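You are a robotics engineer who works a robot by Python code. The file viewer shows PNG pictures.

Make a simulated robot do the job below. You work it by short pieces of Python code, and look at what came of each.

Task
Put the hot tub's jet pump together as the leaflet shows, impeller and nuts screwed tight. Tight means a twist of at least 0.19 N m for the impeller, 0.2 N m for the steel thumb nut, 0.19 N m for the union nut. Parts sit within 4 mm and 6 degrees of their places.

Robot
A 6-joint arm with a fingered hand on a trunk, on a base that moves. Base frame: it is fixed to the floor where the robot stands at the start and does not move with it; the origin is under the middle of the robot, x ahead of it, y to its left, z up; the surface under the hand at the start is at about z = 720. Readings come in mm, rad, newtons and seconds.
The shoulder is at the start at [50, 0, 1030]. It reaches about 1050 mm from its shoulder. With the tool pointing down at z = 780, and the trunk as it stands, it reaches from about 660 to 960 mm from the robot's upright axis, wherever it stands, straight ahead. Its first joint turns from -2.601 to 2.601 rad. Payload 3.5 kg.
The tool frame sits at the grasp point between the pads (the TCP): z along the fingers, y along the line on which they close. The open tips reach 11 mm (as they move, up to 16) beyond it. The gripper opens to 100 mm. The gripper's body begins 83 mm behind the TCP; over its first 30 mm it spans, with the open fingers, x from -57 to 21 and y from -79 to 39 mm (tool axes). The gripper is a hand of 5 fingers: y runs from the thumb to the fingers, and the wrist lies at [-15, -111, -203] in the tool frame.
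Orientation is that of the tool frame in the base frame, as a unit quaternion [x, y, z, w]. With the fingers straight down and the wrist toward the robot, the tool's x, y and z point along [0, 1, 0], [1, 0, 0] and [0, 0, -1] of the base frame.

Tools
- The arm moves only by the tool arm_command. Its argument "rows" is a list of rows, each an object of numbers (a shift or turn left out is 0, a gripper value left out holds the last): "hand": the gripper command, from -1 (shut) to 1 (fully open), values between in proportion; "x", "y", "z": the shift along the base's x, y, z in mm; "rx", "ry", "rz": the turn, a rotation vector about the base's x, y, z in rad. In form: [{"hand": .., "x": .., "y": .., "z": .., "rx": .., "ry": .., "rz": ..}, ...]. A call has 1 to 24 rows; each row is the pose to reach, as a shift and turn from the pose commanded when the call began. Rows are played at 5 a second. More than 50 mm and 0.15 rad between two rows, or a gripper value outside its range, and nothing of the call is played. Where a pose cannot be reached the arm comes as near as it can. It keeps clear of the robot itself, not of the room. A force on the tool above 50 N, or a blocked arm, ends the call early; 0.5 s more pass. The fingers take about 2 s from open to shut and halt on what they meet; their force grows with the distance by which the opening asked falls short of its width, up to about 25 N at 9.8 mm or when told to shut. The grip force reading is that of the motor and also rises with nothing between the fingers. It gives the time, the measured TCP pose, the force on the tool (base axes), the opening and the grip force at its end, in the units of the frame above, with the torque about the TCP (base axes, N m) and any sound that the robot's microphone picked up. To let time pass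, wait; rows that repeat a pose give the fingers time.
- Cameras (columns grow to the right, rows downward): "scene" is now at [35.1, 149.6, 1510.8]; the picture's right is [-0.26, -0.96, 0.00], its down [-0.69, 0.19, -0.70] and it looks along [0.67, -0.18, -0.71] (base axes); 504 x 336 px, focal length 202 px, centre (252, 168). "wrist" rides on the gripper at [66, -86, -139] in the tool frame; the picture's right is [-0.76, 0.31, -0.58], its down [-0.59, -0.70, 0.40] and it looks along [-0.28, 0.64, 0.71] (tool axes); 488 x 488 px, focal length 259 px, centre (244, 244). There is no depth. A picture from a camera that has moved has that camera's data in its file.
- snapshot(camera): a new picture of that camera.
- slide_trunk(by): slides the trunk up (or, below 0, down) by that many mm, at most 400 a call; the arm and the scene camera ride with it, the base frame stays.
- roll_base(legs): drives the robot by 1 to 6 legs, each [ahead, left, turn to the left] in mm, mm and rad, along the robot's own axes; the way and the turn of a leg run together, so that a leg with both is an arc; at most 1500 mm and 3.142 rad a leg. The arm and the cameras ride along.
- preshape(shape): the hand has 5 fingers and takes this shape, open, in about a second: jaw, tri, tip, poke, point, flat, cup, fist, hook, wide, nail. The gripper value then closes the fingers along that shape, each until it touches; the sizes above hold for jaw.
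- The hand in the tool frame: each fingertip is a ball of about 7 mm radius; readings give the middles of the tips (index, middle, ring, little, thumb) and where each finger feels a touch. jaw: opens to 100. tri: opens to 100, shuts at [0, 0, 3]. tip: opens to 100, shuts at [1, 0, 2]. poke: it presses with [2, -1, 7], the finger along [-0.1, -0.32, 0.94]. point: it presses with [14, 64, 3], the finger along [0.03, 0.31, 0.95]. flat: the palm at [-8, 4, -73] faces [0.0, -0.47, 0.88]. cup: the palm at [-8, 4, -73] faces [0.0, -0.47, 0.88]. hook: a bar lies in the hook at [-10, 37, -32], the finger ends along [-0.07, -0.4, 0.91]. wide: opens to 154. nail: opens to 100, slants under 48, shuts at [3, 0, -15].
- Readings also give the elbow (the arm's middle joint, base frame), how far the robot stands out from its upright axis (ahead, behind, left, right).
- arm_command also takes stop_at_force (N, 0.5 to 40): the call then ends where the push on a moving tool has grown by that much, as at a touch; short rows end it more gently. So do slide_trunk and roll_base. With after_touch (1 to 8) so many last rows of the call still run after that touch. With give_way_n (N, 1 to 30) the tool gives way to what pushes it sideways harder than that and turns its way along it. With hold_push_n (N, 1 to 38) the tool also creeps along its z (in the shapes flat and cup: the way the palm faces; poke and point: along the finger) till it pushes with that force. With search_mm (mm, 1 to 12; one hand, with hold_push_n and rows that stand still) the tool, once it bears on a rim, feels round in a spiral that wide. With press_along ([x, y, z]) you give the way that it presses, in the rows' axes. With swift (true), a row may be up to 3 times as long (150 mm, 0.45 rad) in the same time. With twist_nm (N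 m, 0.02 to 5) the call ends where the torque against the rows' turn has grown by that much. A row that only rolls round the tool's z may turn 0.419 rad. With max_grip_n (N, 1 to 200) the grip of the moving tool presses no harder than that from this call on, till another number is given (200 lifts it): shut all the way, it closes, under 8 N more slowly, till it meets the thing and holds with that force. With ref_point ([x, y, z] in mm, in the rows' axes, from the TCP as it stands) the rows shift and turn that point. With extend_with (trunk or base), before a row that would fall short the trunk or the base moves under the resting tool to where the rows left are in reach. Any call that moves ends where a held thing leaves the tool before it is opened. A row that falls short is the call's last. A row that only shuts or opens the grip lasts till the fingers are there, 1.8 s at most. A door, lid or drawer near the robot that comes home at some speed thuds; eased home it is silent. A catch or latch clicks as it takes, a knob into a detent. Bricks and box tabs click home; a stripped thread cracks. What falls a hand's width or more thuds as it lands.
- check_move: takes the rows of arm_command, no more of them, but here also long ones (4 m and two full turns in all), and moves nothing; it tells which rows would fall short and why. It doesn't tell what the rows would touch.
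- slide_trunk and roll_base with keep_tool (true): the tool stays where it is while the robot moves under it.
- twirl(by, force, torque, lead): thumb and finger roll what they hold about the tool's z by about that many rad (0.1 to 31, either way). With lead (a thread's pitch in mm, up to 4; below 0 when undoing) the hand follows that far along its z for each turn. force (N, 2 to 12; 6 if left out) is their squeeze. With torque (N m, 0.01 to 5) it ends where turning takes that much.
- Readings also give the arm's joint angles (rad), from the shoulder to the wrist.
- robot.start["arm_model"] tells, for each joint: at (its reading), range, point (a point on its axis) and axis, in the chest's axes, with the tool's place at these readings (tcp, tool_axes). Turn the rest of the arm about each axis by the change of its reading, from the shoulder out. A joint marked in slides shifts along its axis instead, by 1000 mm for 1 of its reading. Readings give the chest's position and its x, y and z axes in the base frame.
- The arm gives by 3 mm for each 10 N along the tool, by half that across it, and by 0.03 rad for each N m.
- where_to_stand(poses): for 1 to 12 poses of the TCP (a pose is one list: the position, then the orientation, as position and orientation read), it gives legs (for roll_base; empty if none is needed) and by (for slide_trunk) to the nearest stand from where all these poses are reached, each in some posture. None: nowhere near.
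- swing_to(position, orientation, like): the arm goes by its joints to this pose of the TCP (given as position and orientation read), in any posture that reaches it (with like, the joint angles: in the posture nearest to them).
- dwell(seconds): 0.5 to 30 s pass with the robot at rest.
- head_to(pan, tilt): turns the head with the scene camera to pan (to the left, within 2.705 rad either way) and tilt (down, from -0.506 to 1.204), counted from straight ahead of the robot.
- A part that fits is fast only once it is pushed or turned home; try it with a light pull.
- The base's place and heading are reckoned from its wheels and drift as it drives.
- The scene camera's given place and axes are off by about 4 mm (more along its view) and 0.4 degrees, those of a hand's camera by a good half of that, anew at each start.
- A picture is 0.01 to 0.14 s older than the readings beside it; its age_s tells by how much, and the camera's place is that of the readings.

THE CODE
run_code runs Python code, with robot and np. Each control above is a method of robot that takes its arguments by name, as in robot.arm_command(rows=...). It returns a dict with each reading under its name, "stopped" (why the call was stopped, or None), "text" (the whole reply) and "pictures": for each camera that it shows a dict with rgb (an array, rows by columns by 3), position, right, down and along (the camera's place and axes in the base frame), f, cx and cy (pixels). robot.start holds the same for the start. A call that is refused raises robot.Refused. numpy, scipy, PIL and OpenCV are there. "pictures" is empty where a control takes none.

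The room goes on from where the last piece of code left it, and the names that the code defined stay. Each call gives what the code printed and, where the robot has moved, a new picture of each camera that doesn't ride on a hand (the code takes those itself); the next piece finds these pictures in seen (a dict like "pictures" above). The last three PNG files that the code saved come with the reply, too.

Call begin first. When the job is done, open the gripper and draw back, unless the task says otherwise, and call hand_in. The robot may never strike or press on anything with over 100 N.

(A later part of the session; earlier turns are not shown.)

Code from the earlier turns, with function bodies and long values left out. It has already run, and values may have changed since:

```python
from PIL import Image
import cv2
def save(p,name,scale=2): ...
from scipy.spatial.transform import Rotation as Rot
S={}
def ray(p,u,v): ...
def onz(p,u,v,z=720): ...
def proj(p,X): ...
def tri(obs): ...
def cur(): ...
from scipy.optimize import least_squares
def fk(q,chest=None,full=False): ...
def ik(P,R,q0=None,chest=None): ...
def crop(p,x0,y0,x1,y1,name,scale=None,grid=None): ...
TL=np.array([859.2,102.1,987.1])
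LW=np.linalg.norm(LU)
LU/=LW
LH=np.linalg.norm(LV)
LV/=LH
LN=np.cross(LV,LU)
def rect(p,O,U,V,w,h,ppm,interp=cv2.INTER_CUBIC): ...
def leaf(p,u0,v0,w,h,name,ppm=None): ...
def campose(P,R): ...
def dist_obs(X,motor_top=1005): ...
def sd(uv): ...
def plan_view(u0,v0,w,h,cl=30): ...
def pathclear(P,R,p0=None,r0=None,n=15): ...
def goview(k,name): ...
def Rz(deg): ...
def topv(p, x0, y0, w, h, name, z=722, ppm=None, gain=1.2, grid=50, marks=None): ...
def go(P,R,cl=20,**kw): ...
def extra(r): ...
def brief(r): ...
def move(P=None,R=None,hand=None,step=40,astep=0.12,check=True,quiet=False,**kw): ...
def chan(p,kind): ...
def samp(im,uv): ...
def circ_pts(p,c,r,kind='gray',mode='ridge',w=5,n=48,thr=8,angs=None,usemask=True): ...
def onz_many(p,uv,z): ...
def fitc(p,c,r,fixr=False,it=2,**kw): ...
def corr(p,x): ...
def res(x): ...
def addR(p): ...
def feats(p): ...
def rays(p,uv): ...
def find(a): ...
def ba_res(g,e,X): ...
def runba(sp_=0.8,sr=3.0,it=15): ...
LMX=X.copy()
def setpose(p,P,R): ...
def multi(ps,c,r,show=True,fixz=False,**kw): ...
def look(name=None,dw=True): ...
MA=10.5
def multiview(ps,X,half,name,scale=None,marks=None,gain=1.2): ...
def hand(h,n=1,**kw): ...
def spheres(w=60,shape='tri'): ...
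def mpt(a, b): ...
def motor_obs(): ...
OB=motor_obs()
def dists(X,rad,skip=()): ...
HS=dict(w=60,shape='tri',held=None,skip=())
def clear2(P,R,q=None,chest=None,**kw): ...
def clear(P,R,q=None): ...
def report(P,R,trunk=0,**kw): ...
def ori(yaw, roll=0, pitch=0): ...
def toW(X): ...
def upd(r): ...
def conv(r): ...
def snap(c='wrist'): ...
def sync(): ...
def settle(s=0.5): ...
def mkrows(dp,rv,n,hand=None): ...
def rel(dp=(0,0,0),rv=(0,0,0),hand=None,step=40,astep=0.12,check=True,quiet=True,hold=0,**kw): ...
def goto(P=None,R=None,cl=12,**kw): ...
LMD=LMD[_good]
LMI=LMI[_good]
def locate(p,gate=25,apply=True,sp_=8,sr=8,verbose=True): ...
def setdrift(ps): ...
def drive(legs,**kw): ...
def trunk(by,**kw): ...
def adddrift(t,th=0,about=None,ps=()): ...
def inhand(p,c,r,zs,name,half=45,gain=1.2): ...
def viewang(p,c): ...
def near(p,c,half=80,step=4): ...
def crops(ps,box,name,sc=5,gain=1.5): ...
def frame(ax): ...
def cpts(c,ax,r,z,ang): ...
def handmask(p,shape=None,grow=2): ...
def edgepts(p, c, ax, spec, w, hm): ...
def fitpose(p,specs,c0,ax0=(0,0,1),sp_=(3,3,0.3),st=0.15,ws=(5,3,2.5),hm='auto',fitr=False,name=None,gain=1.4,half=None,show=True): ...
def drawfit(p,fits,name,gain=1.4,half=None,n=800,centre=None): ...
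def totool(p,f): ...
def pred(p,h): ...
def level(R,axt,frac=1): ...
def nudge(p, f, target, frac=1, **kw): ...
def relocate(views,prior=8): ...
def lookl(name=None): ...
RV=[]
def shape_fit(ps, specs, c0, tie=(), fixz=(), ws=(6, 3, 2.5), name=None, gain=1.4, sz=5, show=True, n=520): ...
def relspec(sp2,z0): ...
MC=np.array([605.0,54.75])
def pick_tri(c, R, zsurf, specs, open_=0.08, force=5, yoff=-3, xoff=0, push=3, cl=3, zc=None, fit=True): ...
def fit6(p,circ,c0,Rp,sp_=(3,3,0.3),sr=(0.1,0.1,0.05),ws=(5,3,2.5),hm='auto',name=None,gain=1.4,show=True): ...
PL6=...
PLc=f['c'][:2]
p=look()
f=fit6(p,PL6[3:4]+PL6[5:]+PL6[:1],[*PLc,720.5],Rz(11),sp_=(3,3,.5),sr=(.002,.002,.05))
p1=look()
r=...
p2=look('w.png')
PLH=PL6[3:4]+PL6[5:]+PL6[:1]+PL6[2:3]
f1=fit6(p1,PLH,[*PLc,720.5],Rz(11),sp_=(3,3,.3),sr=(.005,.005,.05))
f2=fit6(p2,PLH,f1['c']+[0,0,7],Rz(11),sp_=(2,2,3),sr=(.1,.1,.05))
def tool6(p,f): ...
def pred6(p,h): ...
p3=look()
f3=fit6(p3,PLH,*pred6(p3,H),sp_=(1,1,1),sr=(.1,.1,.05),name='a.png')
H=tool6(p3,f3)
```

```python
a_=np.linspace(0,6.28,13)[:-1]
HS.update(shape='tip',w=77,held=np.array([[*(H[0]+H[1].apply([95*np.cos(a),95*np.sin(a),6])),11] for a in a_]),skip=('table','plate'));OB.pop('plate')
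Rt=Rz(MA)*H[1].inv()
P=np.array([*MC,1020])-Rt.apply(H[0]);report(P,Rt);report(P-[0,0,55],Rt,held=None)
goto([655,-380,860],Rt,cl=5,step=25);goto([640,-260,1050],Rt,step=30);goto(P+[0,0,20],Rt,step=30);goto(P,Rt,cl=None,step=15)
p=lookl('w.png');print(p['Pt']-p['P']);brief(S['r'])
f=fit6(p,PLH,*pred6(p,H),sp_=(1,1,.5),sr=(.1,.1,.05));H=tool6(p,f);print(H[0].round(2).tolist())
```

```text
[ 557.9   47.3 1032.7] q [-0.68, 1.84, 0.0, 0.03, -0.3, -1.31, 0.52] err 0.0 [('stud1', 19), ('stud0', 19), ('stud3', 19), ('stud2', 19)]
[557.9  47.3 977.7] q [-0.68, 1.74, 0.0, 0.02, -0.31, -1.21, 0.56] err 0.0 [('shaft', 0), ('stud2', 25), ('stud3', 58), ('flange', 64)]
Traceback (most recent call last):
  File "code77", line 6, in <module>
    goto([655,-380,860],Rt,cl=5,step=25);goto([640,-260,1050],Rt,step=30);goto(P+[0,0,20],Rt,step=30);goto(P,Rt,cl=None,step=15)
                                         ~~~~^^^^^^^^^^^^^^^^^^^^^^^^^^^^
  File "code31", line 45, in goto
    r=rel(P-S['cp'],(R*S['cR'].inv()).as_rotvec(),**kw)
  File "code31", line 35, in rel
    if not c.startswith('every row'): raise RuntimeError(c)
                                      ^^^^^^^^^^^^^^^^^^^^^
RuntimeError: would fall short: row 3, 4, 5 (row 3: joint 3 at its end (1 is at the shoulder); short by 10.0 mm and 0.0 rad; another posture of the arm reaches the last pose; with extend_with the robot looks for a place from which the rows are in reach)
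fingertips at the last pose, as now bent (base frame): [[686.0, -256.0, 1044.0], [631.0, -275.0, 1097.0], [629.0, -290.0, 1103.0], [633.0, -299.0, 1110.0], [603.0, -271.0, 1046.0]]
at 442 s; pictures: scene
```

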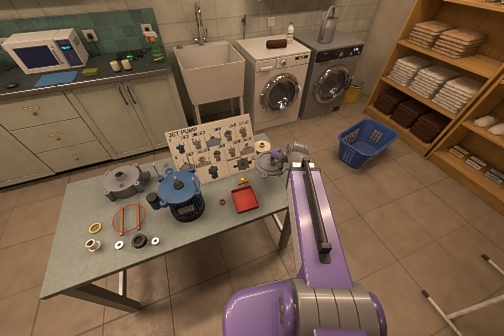

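```python
goto([690,-290,1050],Rt,step=30);goto([660,-110,1065],Rt,step=30);goto(P+[0,0,25],Rt,step=30);goto(P,Rt,cl=None,step=15)
p=lookl('w.png');print(p['Pt']-p['P']);brief(S['r'])
f=fit6(p,PLH,*pred6(p,H),sp_=(1,1,.5),sr=(.1,.1,.05));H=tool6(p,f);print(H[0].round(2).tolist())
print(robot.check_move(rows=mkrows([0,0,-60],[0,0,0],3))['text'])
```

```text
t 447.0 pos [ 690.7 -292.9 1047.4] F [-0.6, -0.4, 0.7] M [-0.02, -0.01, 0.01] w 24.1 g 0.1 stop stopped in row 1: the held thing left the tool; the commanded pose is now the measured one ['stopped in row 1: the held thing left the tool; the commanded pose is now the measured one']
Traceback (most recent call last):
  File "code78", line 2, in <module>
    goto([690,-290,1050],Rt,step=30);goto([660,-110,1065],Rt,step=30);goto(P+[0,0,25],Rt,step=30);goto(P,Rt,cl=None,step=15)
                                     ~~~~^^^^^^^^^^^^^^^^^^^^^^^^^^^^
  File "code31", line 46, in goto
    if r['stopped']: raise RuntimeError('stopped: '+str(r['stopped']))
                     ^^^^^^^^^^^^^^^^^^^^^^^^^^^^^^^^^^^^^^^^^^^^^^^^^
RuntimeError: stopped: stopped in row 1: the held thing left the tool; the commanded pose is now the measured one
at 447 s; pictures: scene
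```

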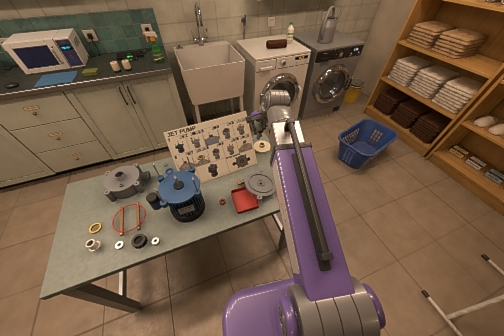

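```python
HS.update(held=None,w=60,skip=())
hand(0.3,max_grip_n=200);settle();sync()
goto([690,-330,1000],ori(0));pa=lookl('w.png');print(pa['Pt']-pa['P'])
topv(pa,660,-290,420,400,'a.png',z=728,gain=1.3);topv(RV[0],660,-290,420,400,'b.png',z=728,gain=1.3);
```

```text
[-5.4 -0.2 -5.1]
at 452 s; pictures: scene, w.png, a.png, b.png
```

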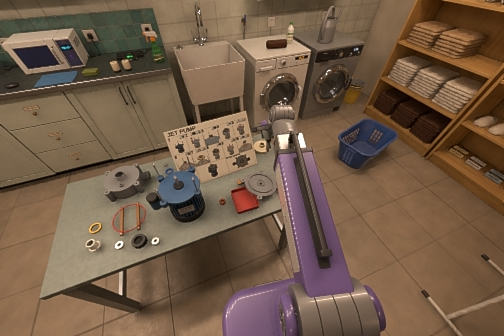

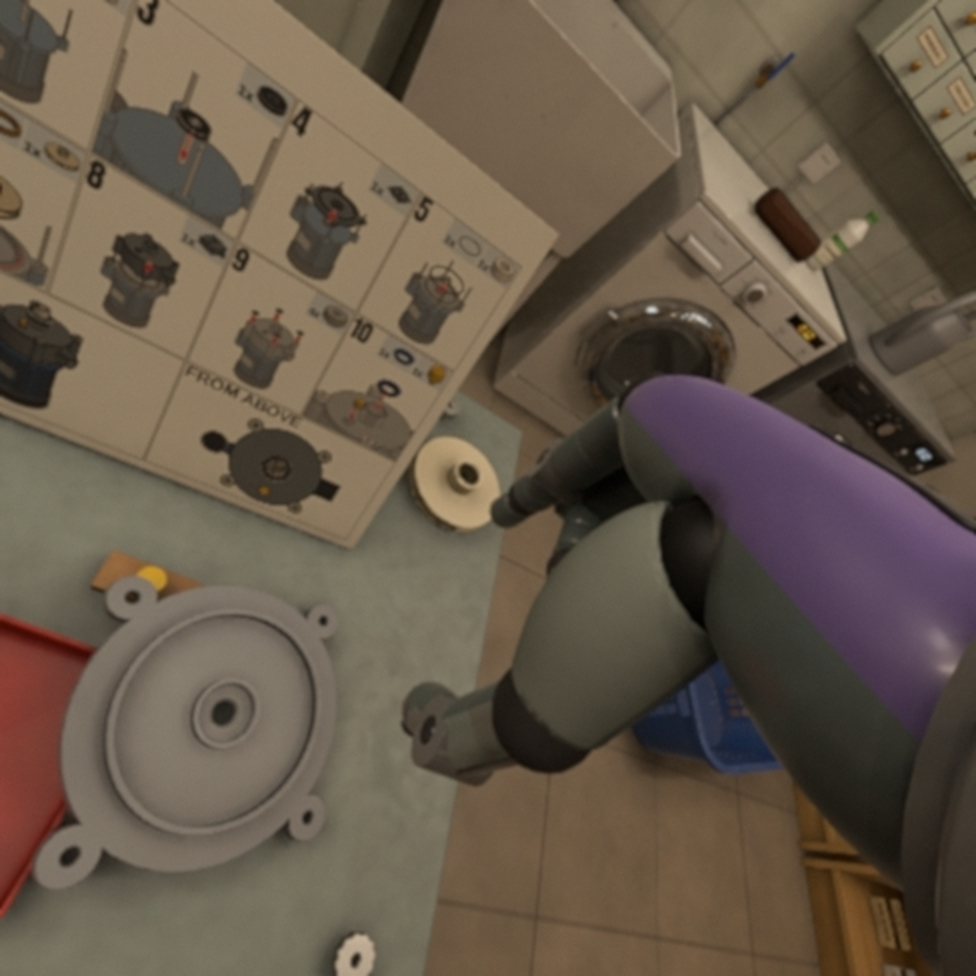

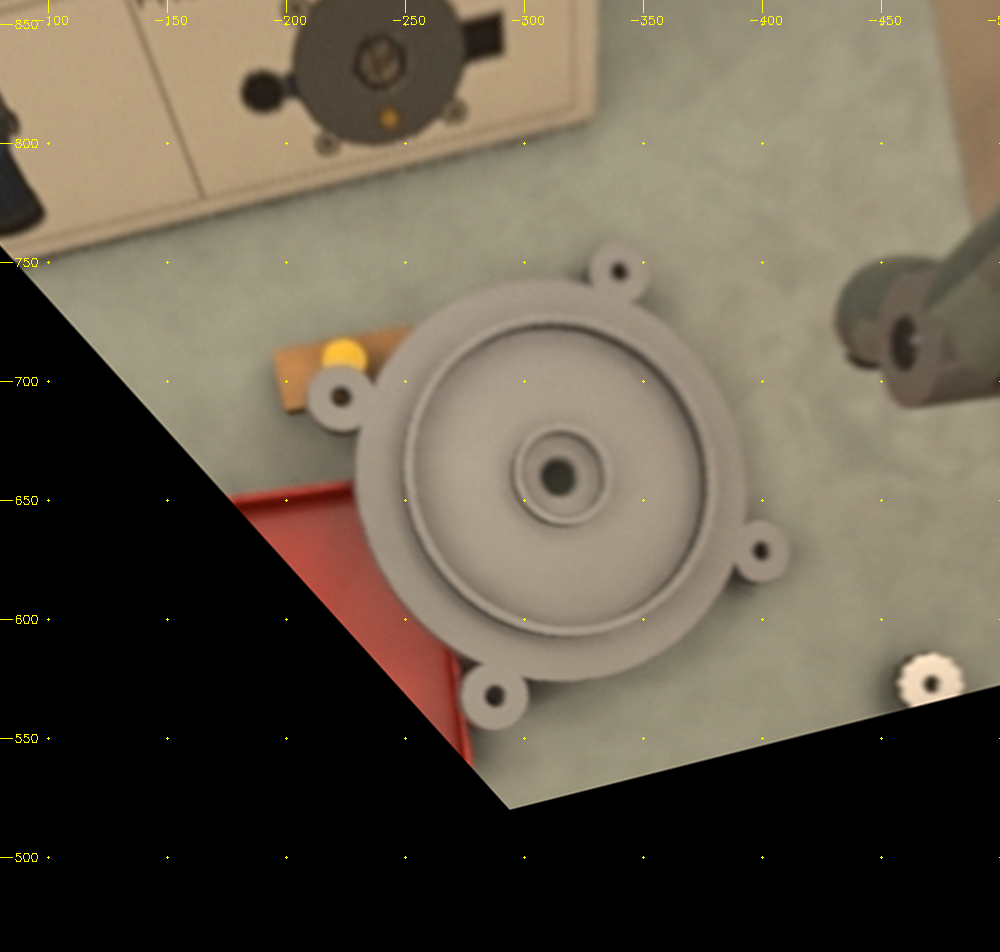

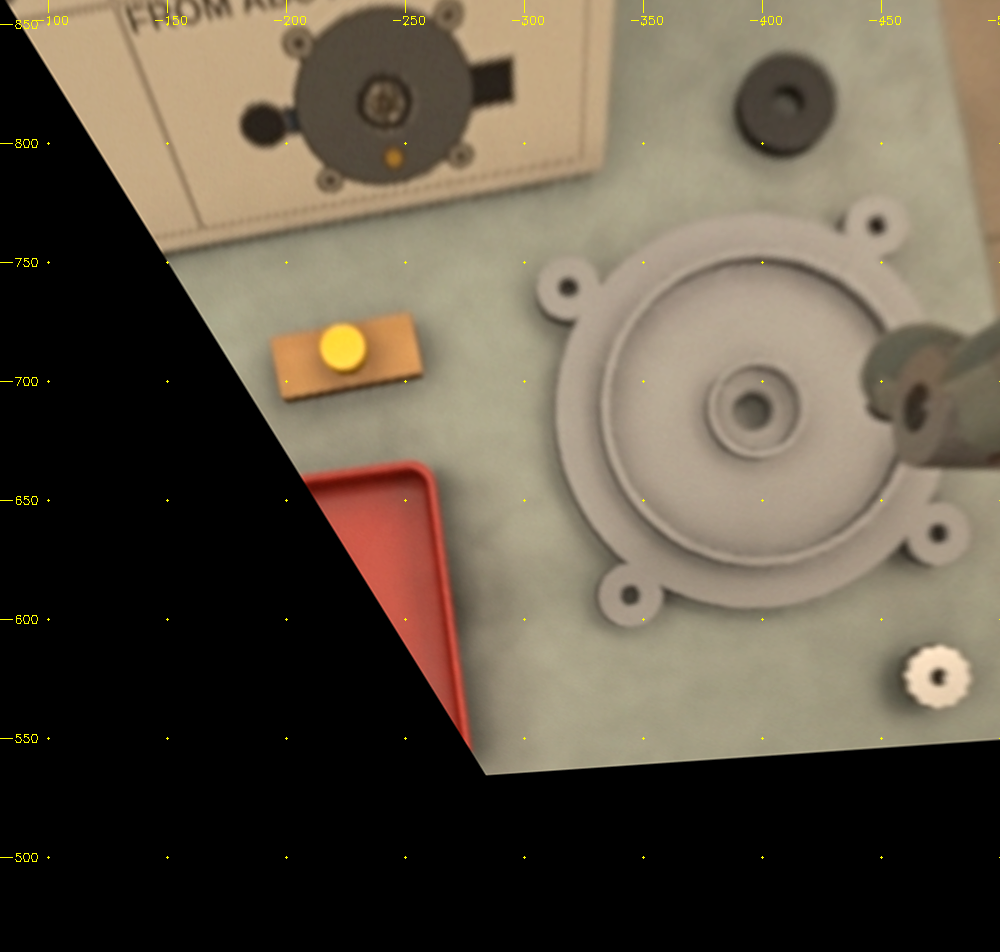

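```python
setpose(pa,pa['P'],pa['R'])
NV=[pa]
for P_,R_ in [([680,-230,1040],ori(20)),([650,-60,1090],ori(10)),([700,-380,930],ori(25))]:
    goto(P_,R_);NV.append(look())
def remap_leaflet(ps,x0=(0,0,0)):
    global LMX,TL,LU,LV,LN
    Y=LMX-TL;isl=(np.abs(Y@LN)<12)&(Y@LU>-5)&(Y@LU<LW+5)&(Y@LV>-5)&(Y@LV<LH+5);cen=TL+LU*LW/2+LV*LH/2
    def mv(X,x): return cen+Rot.from_rotvec([0,0,x[2]/1000]).apply(X-cen)+[x[0],x[1],0]
    ob=[]
    for p in ps:
        feats(p);D=2-2*p['de']@LMD.T;uvp=proj(p,LMX);dep=(LMX-p['position'])@p['along']
        nr=(np.linalg.norm(p['kp'][:,None]-uvp[None],axis=2)<np.where(isl,25,6))&(dep>50)
        D=np.where(nr[:,LMI],D,9);j=D.argmin(1);ok=D.min(1)<0.11;ob.append((p['kp'][ok],LMI[j[ok]]))
    def f(x):
        X=LMX.copy();X[isl]=mv(X[isl],x[:3]);o=[]
        for k,(p,(uv,ix)) in enumerate(zip(ps,ob)):
            e=x[3+6*k:9+6*k];o.append(((proj(campose(p['P']+e[:3],Rot.from_rotvec(e[3:]/1000)*p['R']),X[ix])-uv)/0.4).ravel())
        return np.concatenate(o+[(x[3:].reshape(-1,6)/[.6,.6,.6,1.5,1.5,1.5]).ravel()*2])
    x=np.r_[x0,np.zeros(6*len(ps))].astype(float);n=sum(2*len(o[0]) for o in ob)
    for fs in(30,8,2,1):
        def loss(z):
            o=np.stack([fs**2*np.log1p(z/fs**2),1/(1+z/fs**2),-1/(1+z/fs**2)**2/fs**2]);o[:,n:]=np.stack([z[n:],np.ones(len(z)-n),np.zeros(len(z)-n)]);return o
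        s=least_squares(f,x,loss=loss);x=s.x
    print('leaflet shift',x[:2],'turn deg',np.degrees(x[2]/1000).round(2),'inl',(np.abs(s.fun[:n])<2).mean().round(2),[(isl[ix].sum(),(~isl[ix]).sum()) for uv,ix in ob]);print(x[3:].reshape(-1,6))
    LMX=LMX.copy();LMX[isl]=mv(LMX[isl],x[:3]);dR=Rot.from_rotvec([0,0,x[2]/1000]);TL=mv(TL,x[:3]);LU,LV,LN=dR.apply(LU),dR.apply(LV),dR.apply(LN)
    for k,p in enumerate(ps): e=x[3+6*k:9+6*k];setpose(p,p['P']+e[:3],Rot.from_rotvec(e[3:]/1000)*p['R'])
remap_leaflet(NV)
print(TL,TL+LU*LW,TL+LU*LW+LV*LH)
Rg=Rot.from_rotvec([0.13,0,0])*Rz(27)
f=fit6(NV[0],PL6,[659,-315,731],Rg,sp_=(8,8,5),sr=(.2,.2,.1),ws=(8,6,4,2.5),name='a.png')
for q_ in NV[1:]: f=fit6(q_,PL6,f['c'],f['R'],sp_=(3,3,3),sr=(.1,.1,.1))
save(NV[-1],'w.png')
```

```text
leaflet shift [15.7  4.4] turn deg 3.24 inl 0.94 [(np.int64(167), np.int64(59)), (np.int64(224), np.int64(31)), (np.int64(143), np.int64(65)), (np.int64(202), np.int64(19))]
[[-0.4 -0.3  0.3 -0.2 -0.6  0.5]
 [-0.3 -0.1 -0.1 -0.3  0.5  0.8]
 [ 0.4  0.1  0.4 -0.7 -0.4  0.9]
 [ 0.2  0.2  1.1  1.4 -0.9  0. ]]
[862.7 108.1 987.1] [ 959.3 -292.   987.1] [ 817.7 -326.3  725.9]
c [660.96, -310.65, 738.83] tilt [4.6, -11.61] yaw 27.17 506 / 519 0.14
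c [661.06, -310.62, 739.07] tilt [4.47, -11.52] yaw 27.12 426 / 459 0.13
c [660.73, -309.69, 740.48] tilt [5.03, -11.83] yaw 27.21 394 / 426 0.15
c [661.03, -311.08, 738.28] tilt [4.82, -11.83] yaw 27.3 439 / 459 0.15
at 461 s; pictures: scene, a.png, w.png
```

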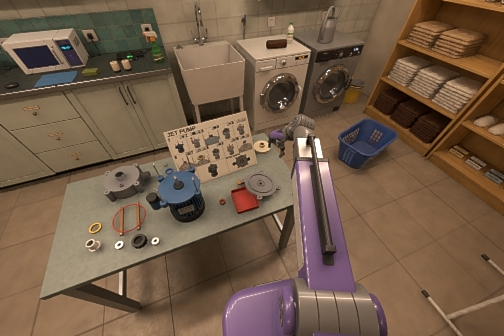

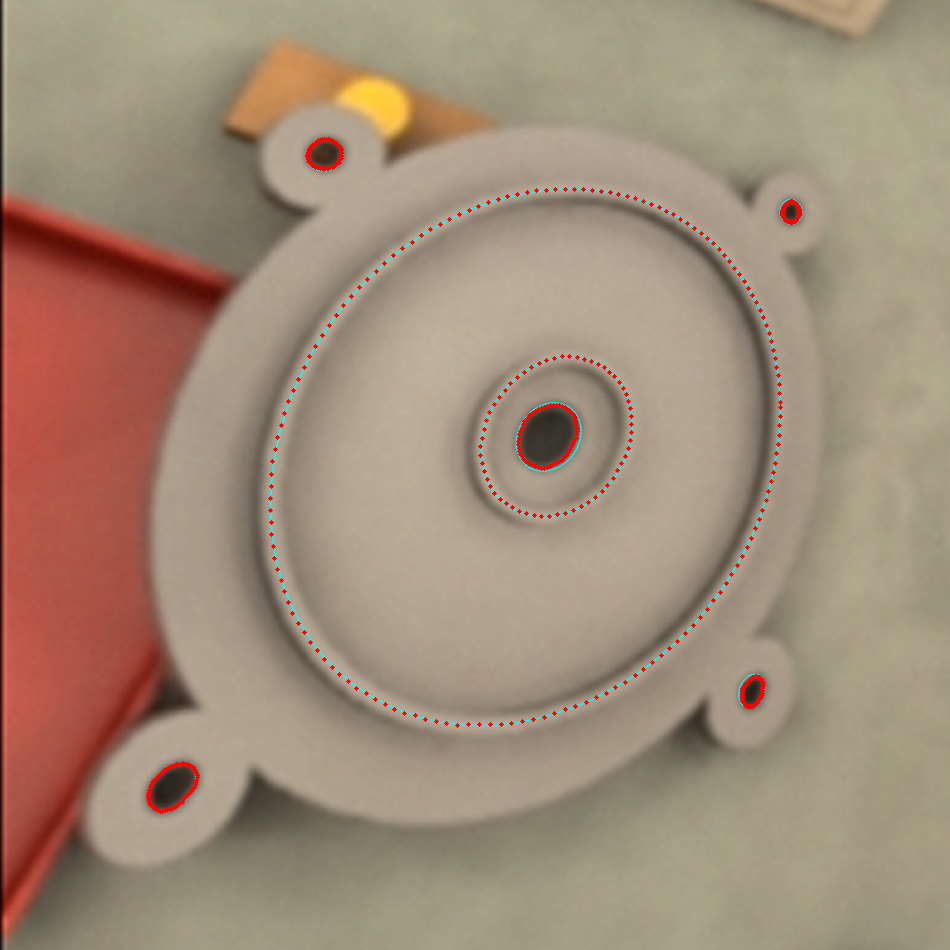

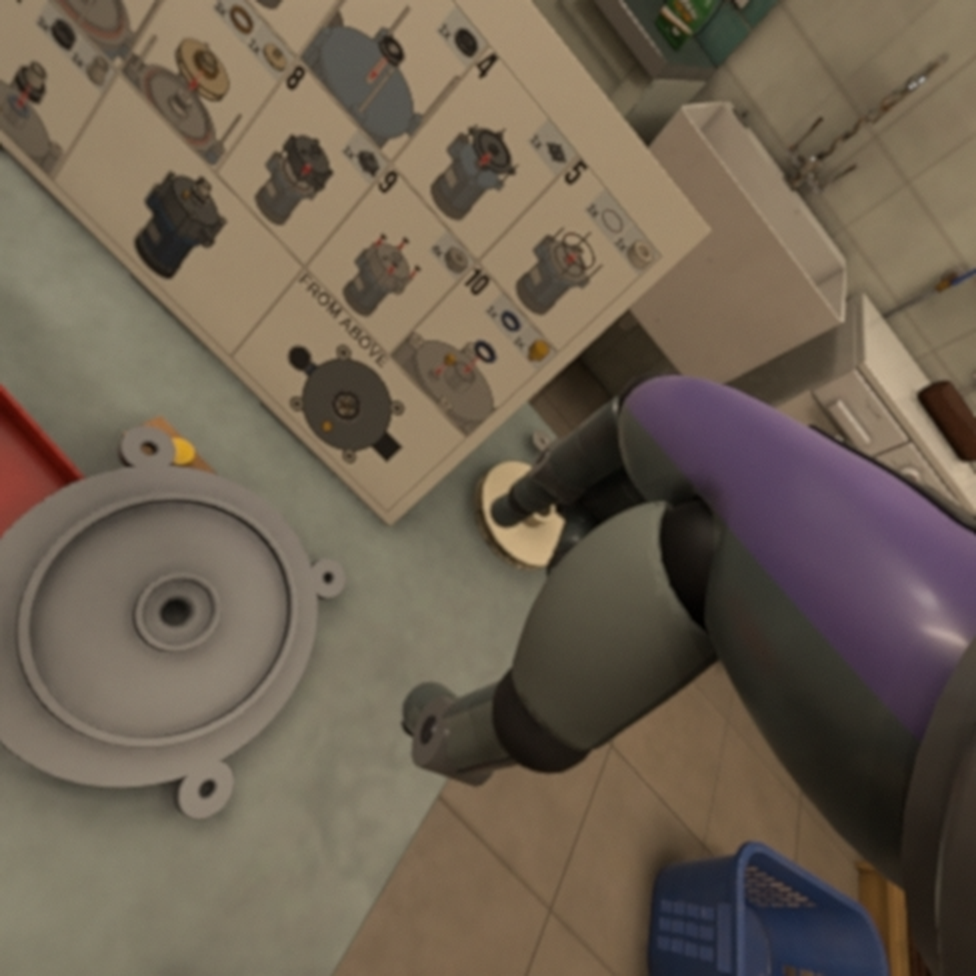

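```python
PLP=f
hand(0.54,2);p=look();print(S['r']['gripper_width'],p['tips'][[0,4]])
def toolplane(p,x,name,y0=-80,y1=80,z0=-70,z1=20,ppm=6.5,gain=1.8):
    O=p['Pt']+p['Rt'].apply([x,y0,z0]);im=rect(p,O,p['Rt'].apply([0,1,0]),p['Rt'].apply([0,0,1]),y1-y0,z1-z0,ppm)
    im=np.ascontiguousarray(np.clip(im*float(gain),0,255).astype(np.uint8))
    for y in range(y0,y1,10):
        for z in range(z0,z1,10): cv2.circle(im,(int((y-y0)*ppm),int((z-z0)*ppm)),2,(255,255,0) if y and z else (255,0,0),-1)
    for t in p['tips'][[0,4]]: cv2.circle(im,(int((t[1]-y0)*ppm),int((t[2]-z0)*ppm)),4,(0,255,255),-1)
    Image.fromarray(im).save(name)
toolplane(p,0.5,'a.png')
```

```text
76.1 [[  0.2  44.4   2.6]
 [  0.  -46.1   3. ]]
at 462 s; pictures: scene, a.png
```

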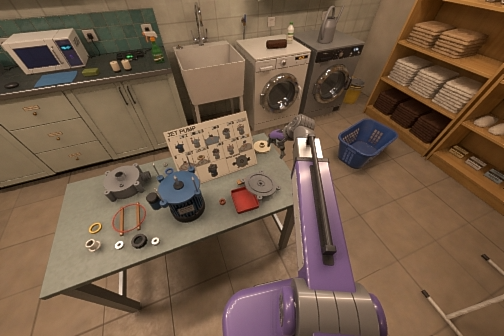

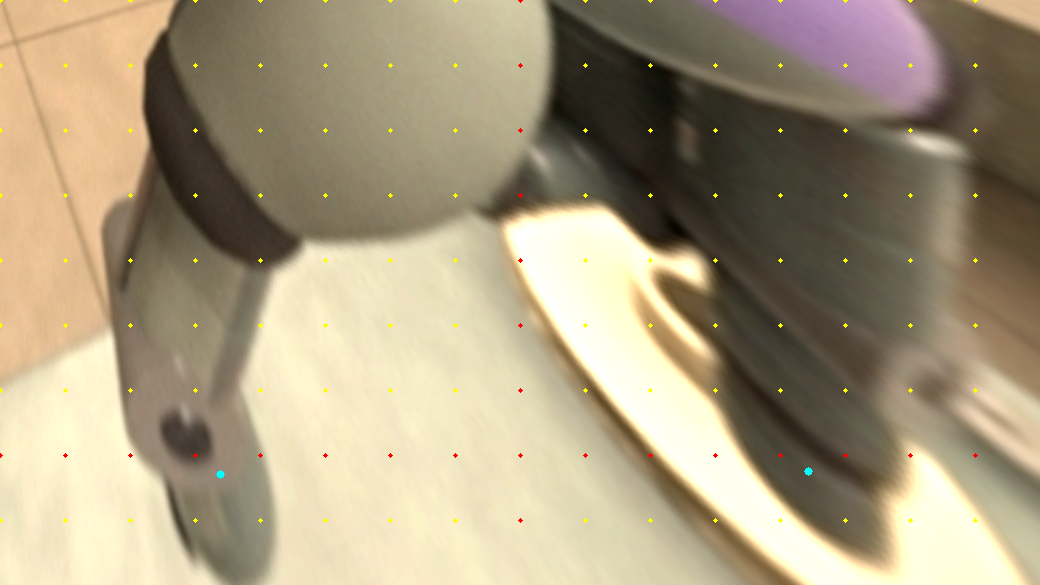

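```python
hand(0.66,2);goto([720,-330,1040],ori(15));drive([[-70,0,0]])
ps=relocate([([680,-300,1040],ori(15)),([700,-380,930],ori(25))])
f=fit6(ps[-1],PL6,PLP['c'],PLP['R'],sp_=(3,3,2),sr=(.1,.1,.1));PLP=f
print(S['r']['gripper_width'],S['r']['fingertips'])
TIP=np.array([0.3,48.2,1.7])
Rg=f['R']*ori(0,0,1.0);n_=f['ax'];P=f['c']+n_*35-Rg.apply(TIP);report(P,Rg);report(P-n_*33,Rg)
goto(P+n_*40,Rg);goto(P,Rg,cl=None)
p=look();PLH=PL6[3:4]+PL6[5:]+PL6[:1]
f=fit6(p,PLH,PLP['c'],PLP['R'],sp_=(2,2,1),sr=(.005,.005,.01),name='a.png')
tipw=p['Pt']+p['Rt'].apply(TIP);print(f['R'].inv().apply(tipw-f['c']))
```

```text
t 466.2 pos [ 651.2 -330.6 1039.2] F [0.6, -0.5, 0.0] M [-0.01, 0.01, -0.01] w 82.3 g 0.1 stop None []
[-44.9, -307.5, 0.005]
locate 244 / 279 d [ 1.5 -0.8  0.3 -1.6  0.8 -0.5] sig [0.1 0.2 0.2]
locate 214 / 236 d [ 1.1 -0.5  0.4 -0.4 -0.2  0.2] sig [0.2 0.1 0.2]
drift -0.3 [0.7 6.  0. ] [[0.2, -0.1, 0.3], [-0.2, 0.1, 0.4]]
c [660.78, -311.14, 738.62] tilt [4.72, -11.85] yaw 27.25 417 / 459 0.16
82.3 [[-0.8, 48.1, 1.4], [-9.4, -11.0, -31.8], [-23.5, -16.2, -40.4], [-32.8, -15.4, -48.9], [0.1, -48.9, 3.0]]
[ 621.2 -341.2  774.1] q [0.26, 1.34, 0.0, 0.1, 0.67, -1.05, -0.92] err 0.0 [('table', 43), ('leaflet', 156), ('imp', 228), ('impeye', 257)]
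[ 618.5 -334.4  741.9] q [0.25, 1.29, 0.0, 0.1, 0.69, -1.0, -0.95] err 0.0 [('table', 11), ('leaflet', 144), ('imp', 221), ('impeye', 252)]
c [660.6, -311.02, 737.56] tilt [4.4, -11.99] yaw 26.6 245 / 275 0.23
[ 0.8  1.6 36.1]
at 475 s; pictures: scene, a.png
```

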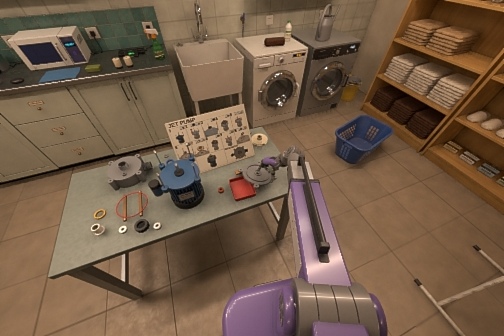

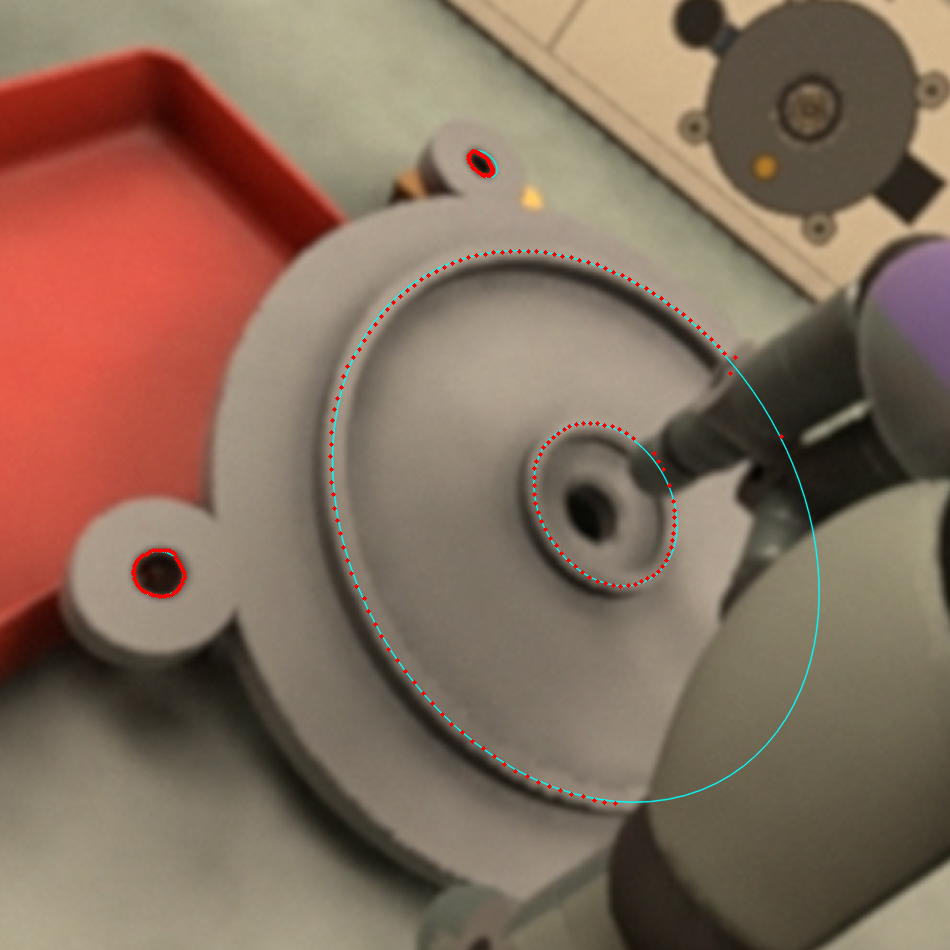

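```python
e_=f['R'].inv().apply(tipw-f['c']);n_=f['ax']
rel(f['R'].apply([-e_[0],-e_[1],-14]),step=7)
r=rel(-n_*20,step=1,stop_at_force=4,quiet=False);settle();brief(S['r'])
p=look();f=fit6(p,PLH,PLP['c'],PLP['R'],sp_=(2,2,2),sr=(.03,.03,.02));print(tool6(p,f)[0],p['tips'][[0,4]])
crops([p],(170,200,330,420),'a.png',sc=5,gain=1.6)
```

```text
t 480.4 pos [ 619.2 -335.8  740.1] F [1.0, 0.3, 1.8] M [0.03, -0.06, -0.02] w 89.7 g 0.0 stop None ['touch: [[-0.1, 45.7, -3.9], -, -, -, -]']
t 481.2 pos [ 619.3 -335.7  739.9] F [1.21, -0.14, 0.79] M [0.02, -0.05, -0.01] w 67.2 g 0.1 stop None ['touch: [[3.5, 37.9, -4.9], -, -, -, -]']
c [660.31, -312.16, 736.92] tilt [2.56, -12.83] yaw 26.07 55 / 91 0.48
[ 0.6 47.6  2.8] [[  1.3  39.    3.5]
 [ -0.2 -50.    3.1]]
at 483 s; pictures: scene, a.png
```

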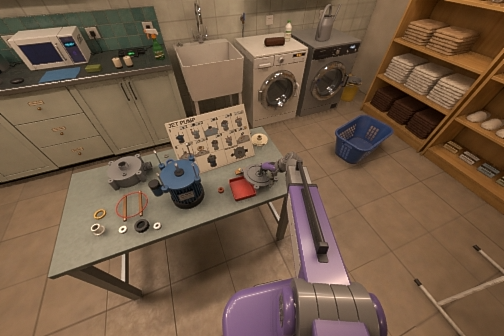

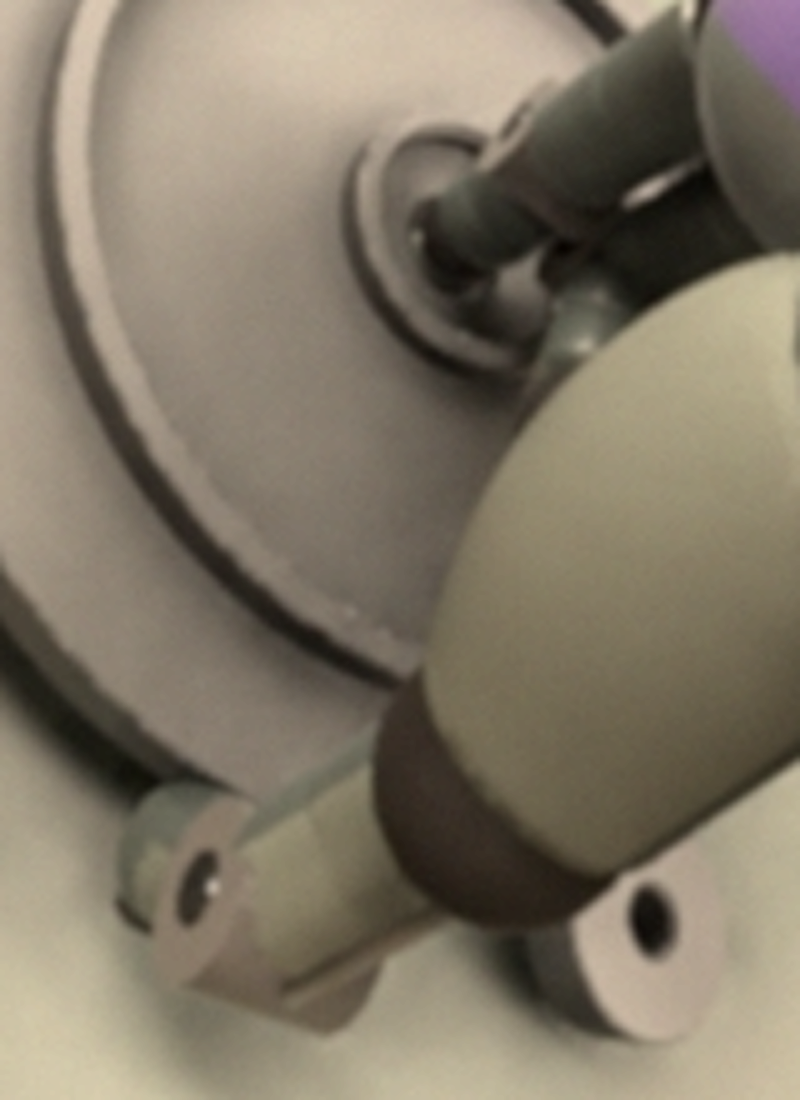

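```python
for i in range(4):
    r=settle();print(r['gripper_width'],r['ft_force'],r['mean force'],r['fingertips'][0],extra(r))
p=look();f=fit6(p,PLH,PLP['c'],PLP['R'],sp_=(3,3,2),sr=(.03,.03,.02),ws=(8,5,3),name='a.png');print(tool6(p,f)[0],p['tips'][[0,4]])
```

```text
65.4 [0.4, -0.4, 0.9] [0.53, 0.06, 0.15] [1.3, 39.6, 2.5] ['touch: [[2.7, 40.9, -2.4], -, -, -, -]']
67.5 [-0.2, -0.5, 0.4] [0.06, -0.33, -0.39] [1.3, 39.6, 2.5] ['touch: [[2.1, 42.1, -2.3], -, -, -, -]']
65.5 [1.0, -0.6, -0.2] [0.22, -0.41, 0.16] [1.3, 39.6, 2.5] ['touch: [[6.0, 35.5, -3.6], -, -, -, -]']
65.5 [0.9, -0.6, -0.4] [0.89, -0.12, -0.56] [0.3, 39.3, 2.8] ['touch: [[4.2, 34.5, -1.5], -, -, -, -]']
c [657.37, -315.56, 735.46] tilt [5.45, -11.81] yaw 24.08 96 / 159 0.31
[-1.  42.9  4. ] [[  1.9  37.4   2.9]
 [  0.4 -50.9   3.2]]
at 489 s; pictures: scene, a.png
```

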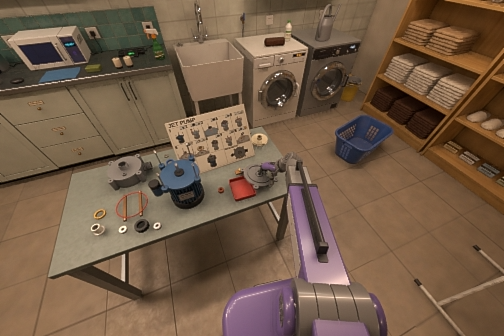

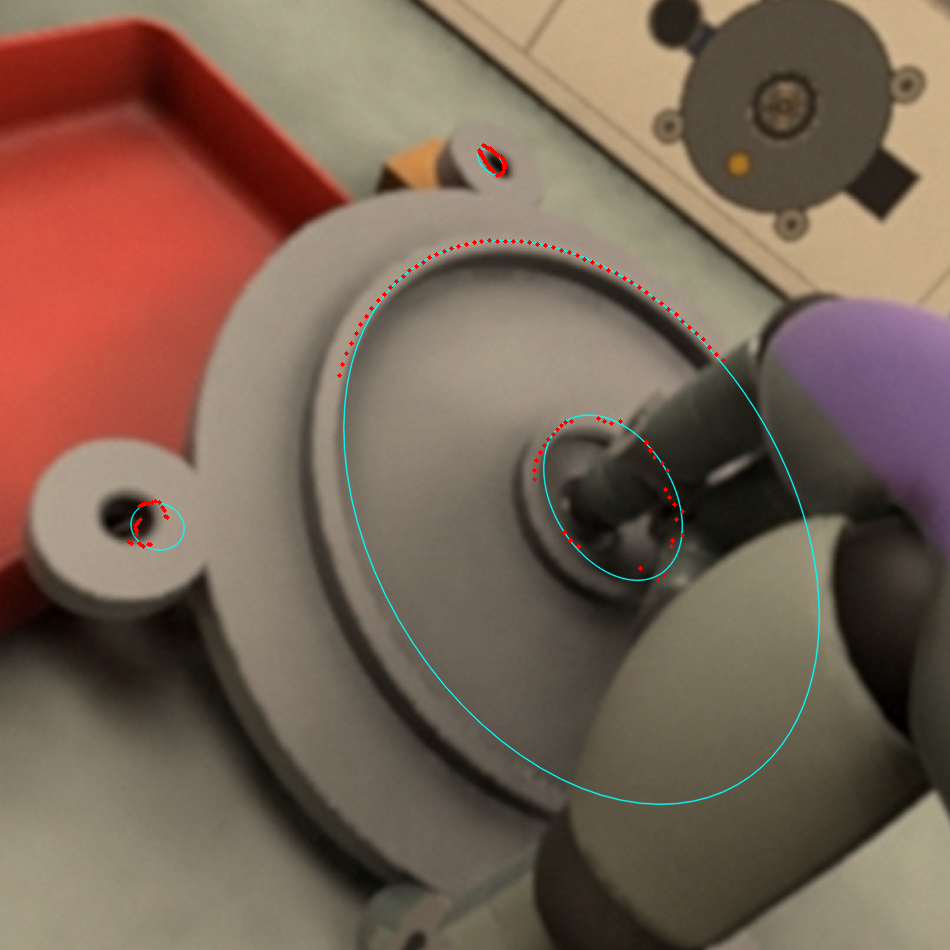

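```python
def best6(p,circ,c0,R0_,n=25,spread=(4,4,4),ang=(.08,.08,.08),**kw):
    rng=np.random.default_rng(0);best=None;hm=handmask(p)
    for i in range(n):
        c=np.array(c0)+(i>0)*rng.normal(size=3)*spread;R=Rot.from_rotvec((i>0)*rng.normal(size=3)*ang)*R0_
        f=fit6(p,circ,c,R,sp_=(5,5,5),sr=(.2,.2,.2),ws=(7,4,2.5),hm=hm,show=False)
        sc=0
        for s in circ:
            cc=f['c']+f['R'].apply([s[0],s[1],0]);e=edgepts(p,cc,f['ax'],s[2:],2.5,hm)
            if len(e[0]): sc+=(np.abs(((proj(p,cpts(cc,f['ax'],s[2],s[3],e[0]))-e[1])*e[2]).sum(1))<0.6).sum()
        if best is None or sc>best[0]: best=(sc,f)
    return fit6(p,circ,best[1]['c'],best[1]['R'],sp_=(5,5,5),sr=(.2,.2,.2),ws=(3,2.5),**kw)
f=best6(p,PLH,f['c'],f['R'],name='a.png');H=tool6(p,f);print(H[0],np.degrees(H[1].apply([0,0,1])[:2]))
```

```text
c [654.65, -315.73, 735.17] tilt [2.22, -11.44] yaw 20.53 226 / 259 0.24
[ 0.  40.4  4.5] [ 1.8 -3.2]
at 489 s; pictures: a.png
```

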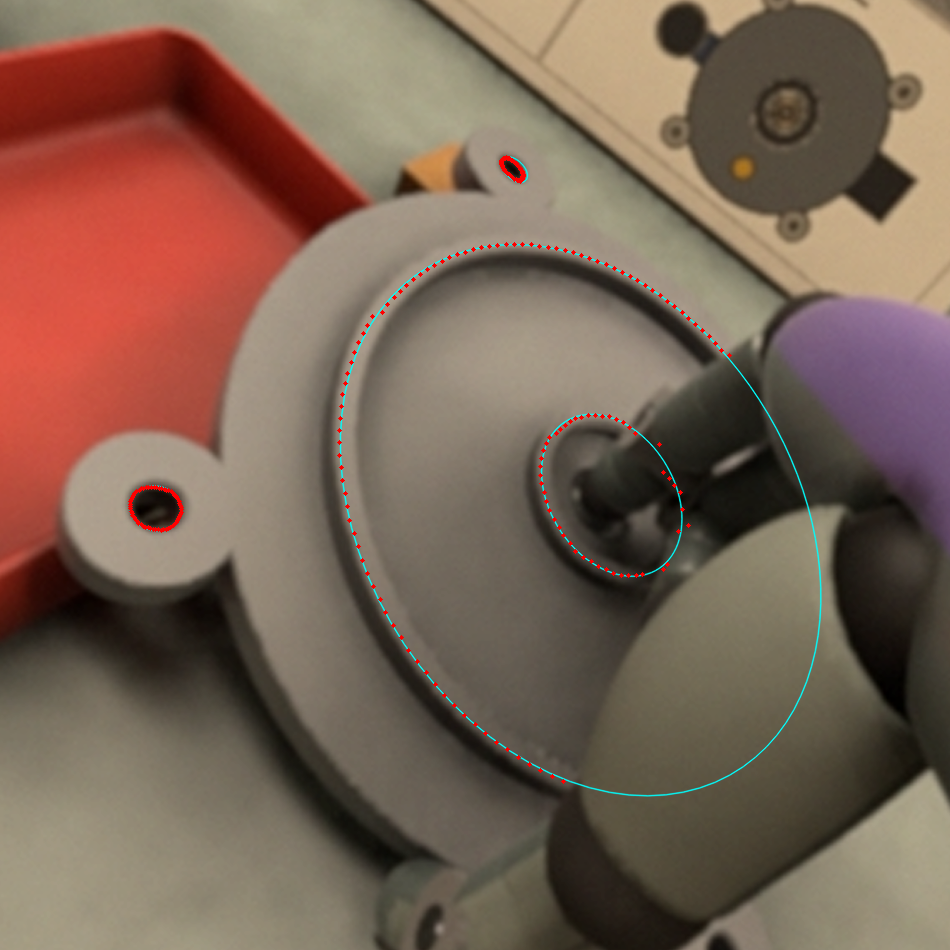

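```python
r=hand(-1,3,max_grip_n=15);brief(r)
for i in range(3):
    r=settle();print(r['gripper_width'],r['grip_force'],r['ft_force'],r['mean force'],r['fingertips'][0],r['fingertips'][4],extra(r))
p=look();f=best6(p,PLH,f['c'],f['R'],n=10,name='a.png');H=tool6(p,f);print(H[0],np.degrees(H[1].apply([0,0,1])[:2]))
```

```text
t 492.8 pos [ 620.5 -335.6  740.2] F [0.28, 0.01, 0.06] M [-0.02, 0.01, -0.05] w 65.1 g 15.0 stop None ['touch: [[0.7, 30.5, 0.2], -, -, -, [1.9, -44.5, 3.2]]']
65.1 15.1 [0.0, -0.3, -0.4] [-0.4, -0.03, -0.61] [-0.6, 33.8, 4.6] [-0.4, -48.9, 2.9] ['touch: [[1.1, 30.2, 0.2], -, -, -, [1.5, -44.6, 3.0]]']
65.1 14.9 [-1.2, 0.4, -0.6] [-0.36, -0.07, -0.09] [-0.6, 33.8, 4.6] [-0.4, -48.9, 2.9] ['touch: [[1.5, 29.3, -0.5], -, -, -, [1.0, -44.5, 2.7]]']
65.1 15.2 [-0.9, 0.2, 0.0] [0.01, 0.08, -0.24] [-0.6, 33.8, 4.6] [-0.4, -48.9, 2.9] ['touch: [[1.5, 29.9, 0.0], -, -, -, [0.7, -44.3, 2.8]]']
c [652.25, -317.2, 735.51] tilt [2.08, -11.33] yaw 20.18 208 / 253 0.29
[-0.2 37.7  4.1] [ 1.9 -3.3]
at 495 s; pictures: scene, a.png
```

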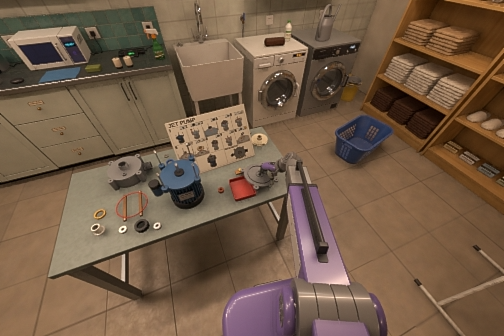

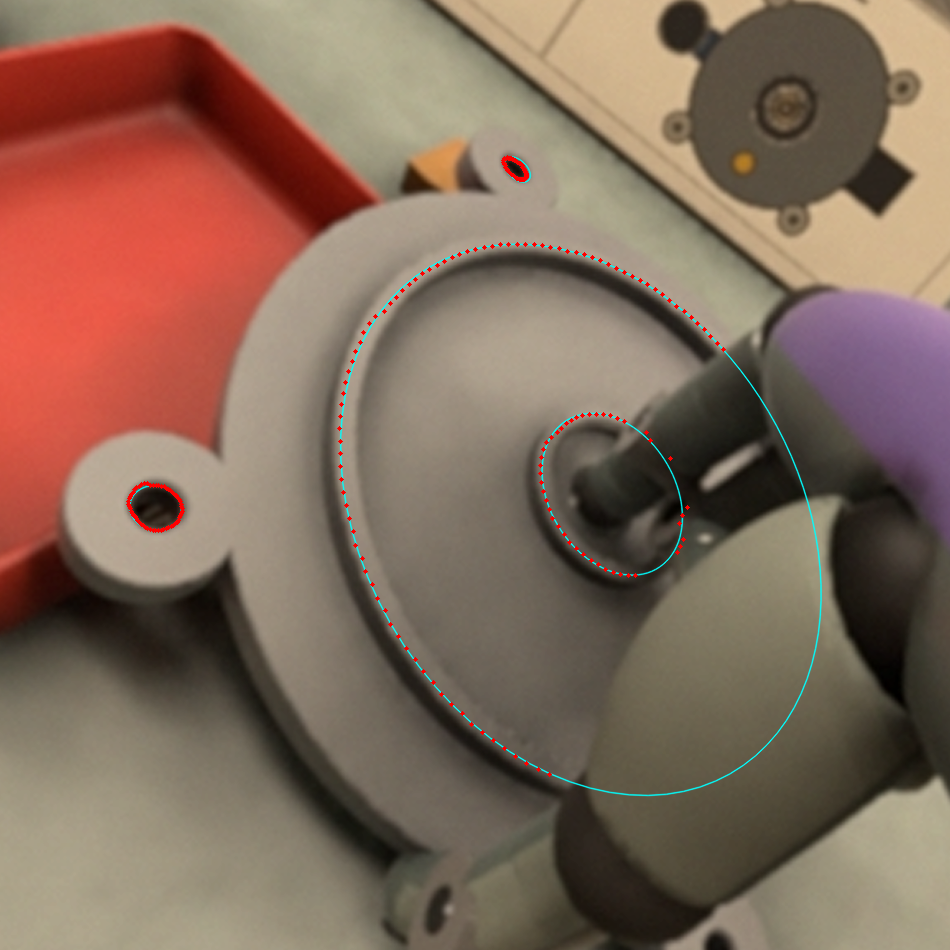

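```python
def smooth(dp=(0,0,0),rv=(0,0,0),v=14,w=0.05,**kw):
    # eased move; v = peak mm per row
    dp=np.array(dp,float);rv=np.array(rv,float)
    n=int(max(3,np.ceil(1.5*np.linalg.norm(dp)/v),np.ceil(1.5*np.linalg.norm(rv)/w)))
    if n>24:
        k=int(np.ceil(n/24))
        for _ in range(k):
            r=smooth(dp/k,rv/k,v*1.001,w*1.001,**kw)
            if r['stopped']: break
        return r
    rows=[]
    for i in range(1,n+1):
        t=i/n;s=t*t*(3-2*t);rows+=mkrows(dp*s,rv*s,1)
    c=robot.check_move(rows=rows)['text']
    if not c.startswith('every row'): raise RuntimeError(c)
    r=upd(robot.arm_command(rows=rows,**kw));S['cp']=S['cp']+dp;S['cR']=Rot.from_rotvec(rv)*S['cR']
    if r['stopped']: brief(r);sync();raise RuntimeError('stopped')
    return r
def sgo(P=None,R=None,cl=10,**kw):
    P=S['cp'] if P is None else np.array(P,float);R=S['cR'] if R is None else R
    if cl is not None:
        c,e=pathclear(P,R,S['cp'],S['cR'],n=20);assert c>cl and e<3,('clearance/reach',c,e)
    return smooth(P-S['cp'],(R*S['cR'].inv()).as_rotvec(),**kw)
def chk(circ,H,name=None):
    p=look();f=fit6(p,circ,*pred6(p,H),sp_=(1.5,1.5,1.5),sr=(.1,.1,.1),ws=(7,4,2.5),name=name);H2=tool6(p,f);r=S['r']
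    print('  in hand',H2[0].round(2).tolist(),'turn',np.degrees((H2[1]*H[1].inv()).as_rotvec()).round(1),r['mean force'],r['gripper_width'],r['grip_force'],extra(r));return p,f,H2
smooth([0,-3,12],v=3);p,f,H=chk(PLH,H)
smooth([0,-75,5],v=8);p,f,H=chk(PLH,H)
Rt=Rz(MA)*H[1].inv();sgo(np.array([660,-395,738])-Rt.apply(H[0]),Rt,cl=None,v=5);p,f,H=chk(PLH,H)
for i in range(2):
    rel([0,0,30],step=30);rel([0,0,-30],step=30)
p,f,H=chk(PLH,H,'a.png')
```

```text
c [651.65, -320.09, 746.18] tilt [2.52, -11.95] yaw 20.36 216 / 258 0.25
  in hand [-0.2, 37.93, 4.95] turn [ 0.4  0.6 -0. ] [0.27, -0.15, -2.97] 65.1 15.5 ['touch: [[1.4, 30.2, -0.2], -, -, -, [-0.1, -43.9, 2.7]]']
c [651.65, -394.72, 751.18] tilt [2.52, -11.67] yaw 21.15 199 / 256 0.32
  in hand [-0.23, 37.64, 4.7] turn [ 0.2 -0.2 -0.8] [0.11, -0.11, -3.53] 65.1 15.5 ['touch: [[1.0, 30.5, 0.7], -, -, -, [0.0, -43.9, 3.5]]']
c [659.9, -393.91, 734.86] tilt [0.38, 0.38] yaw 10.47 226 / 261 0.3
  in hand [0.31, 37.38, 5.08] turn [ 0.7 -0.5  0.3] [-0.14, -0.15, -2.94] 65.0 15.3 ['touch: [[0.7, 29.9, 1.1], -, -, -, [-0.6, -44.5, 3.2]]']
c [658.7, -393.75, 734.87] tilt [0.5, 0.96] yaw 10.41 226 / 259 0.32
  in hand [0.24, 37.41, 5.29] turn [ 0.3 -0.5  0.1] [0.37, -0.44, -2.86] 65.0 14.9 ['touch: [[1.4, 29.3, 1.1], -, -, -, [-0.5, -43.9, 3.2]]']
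at 507 s; pictures: scene, a.png
```

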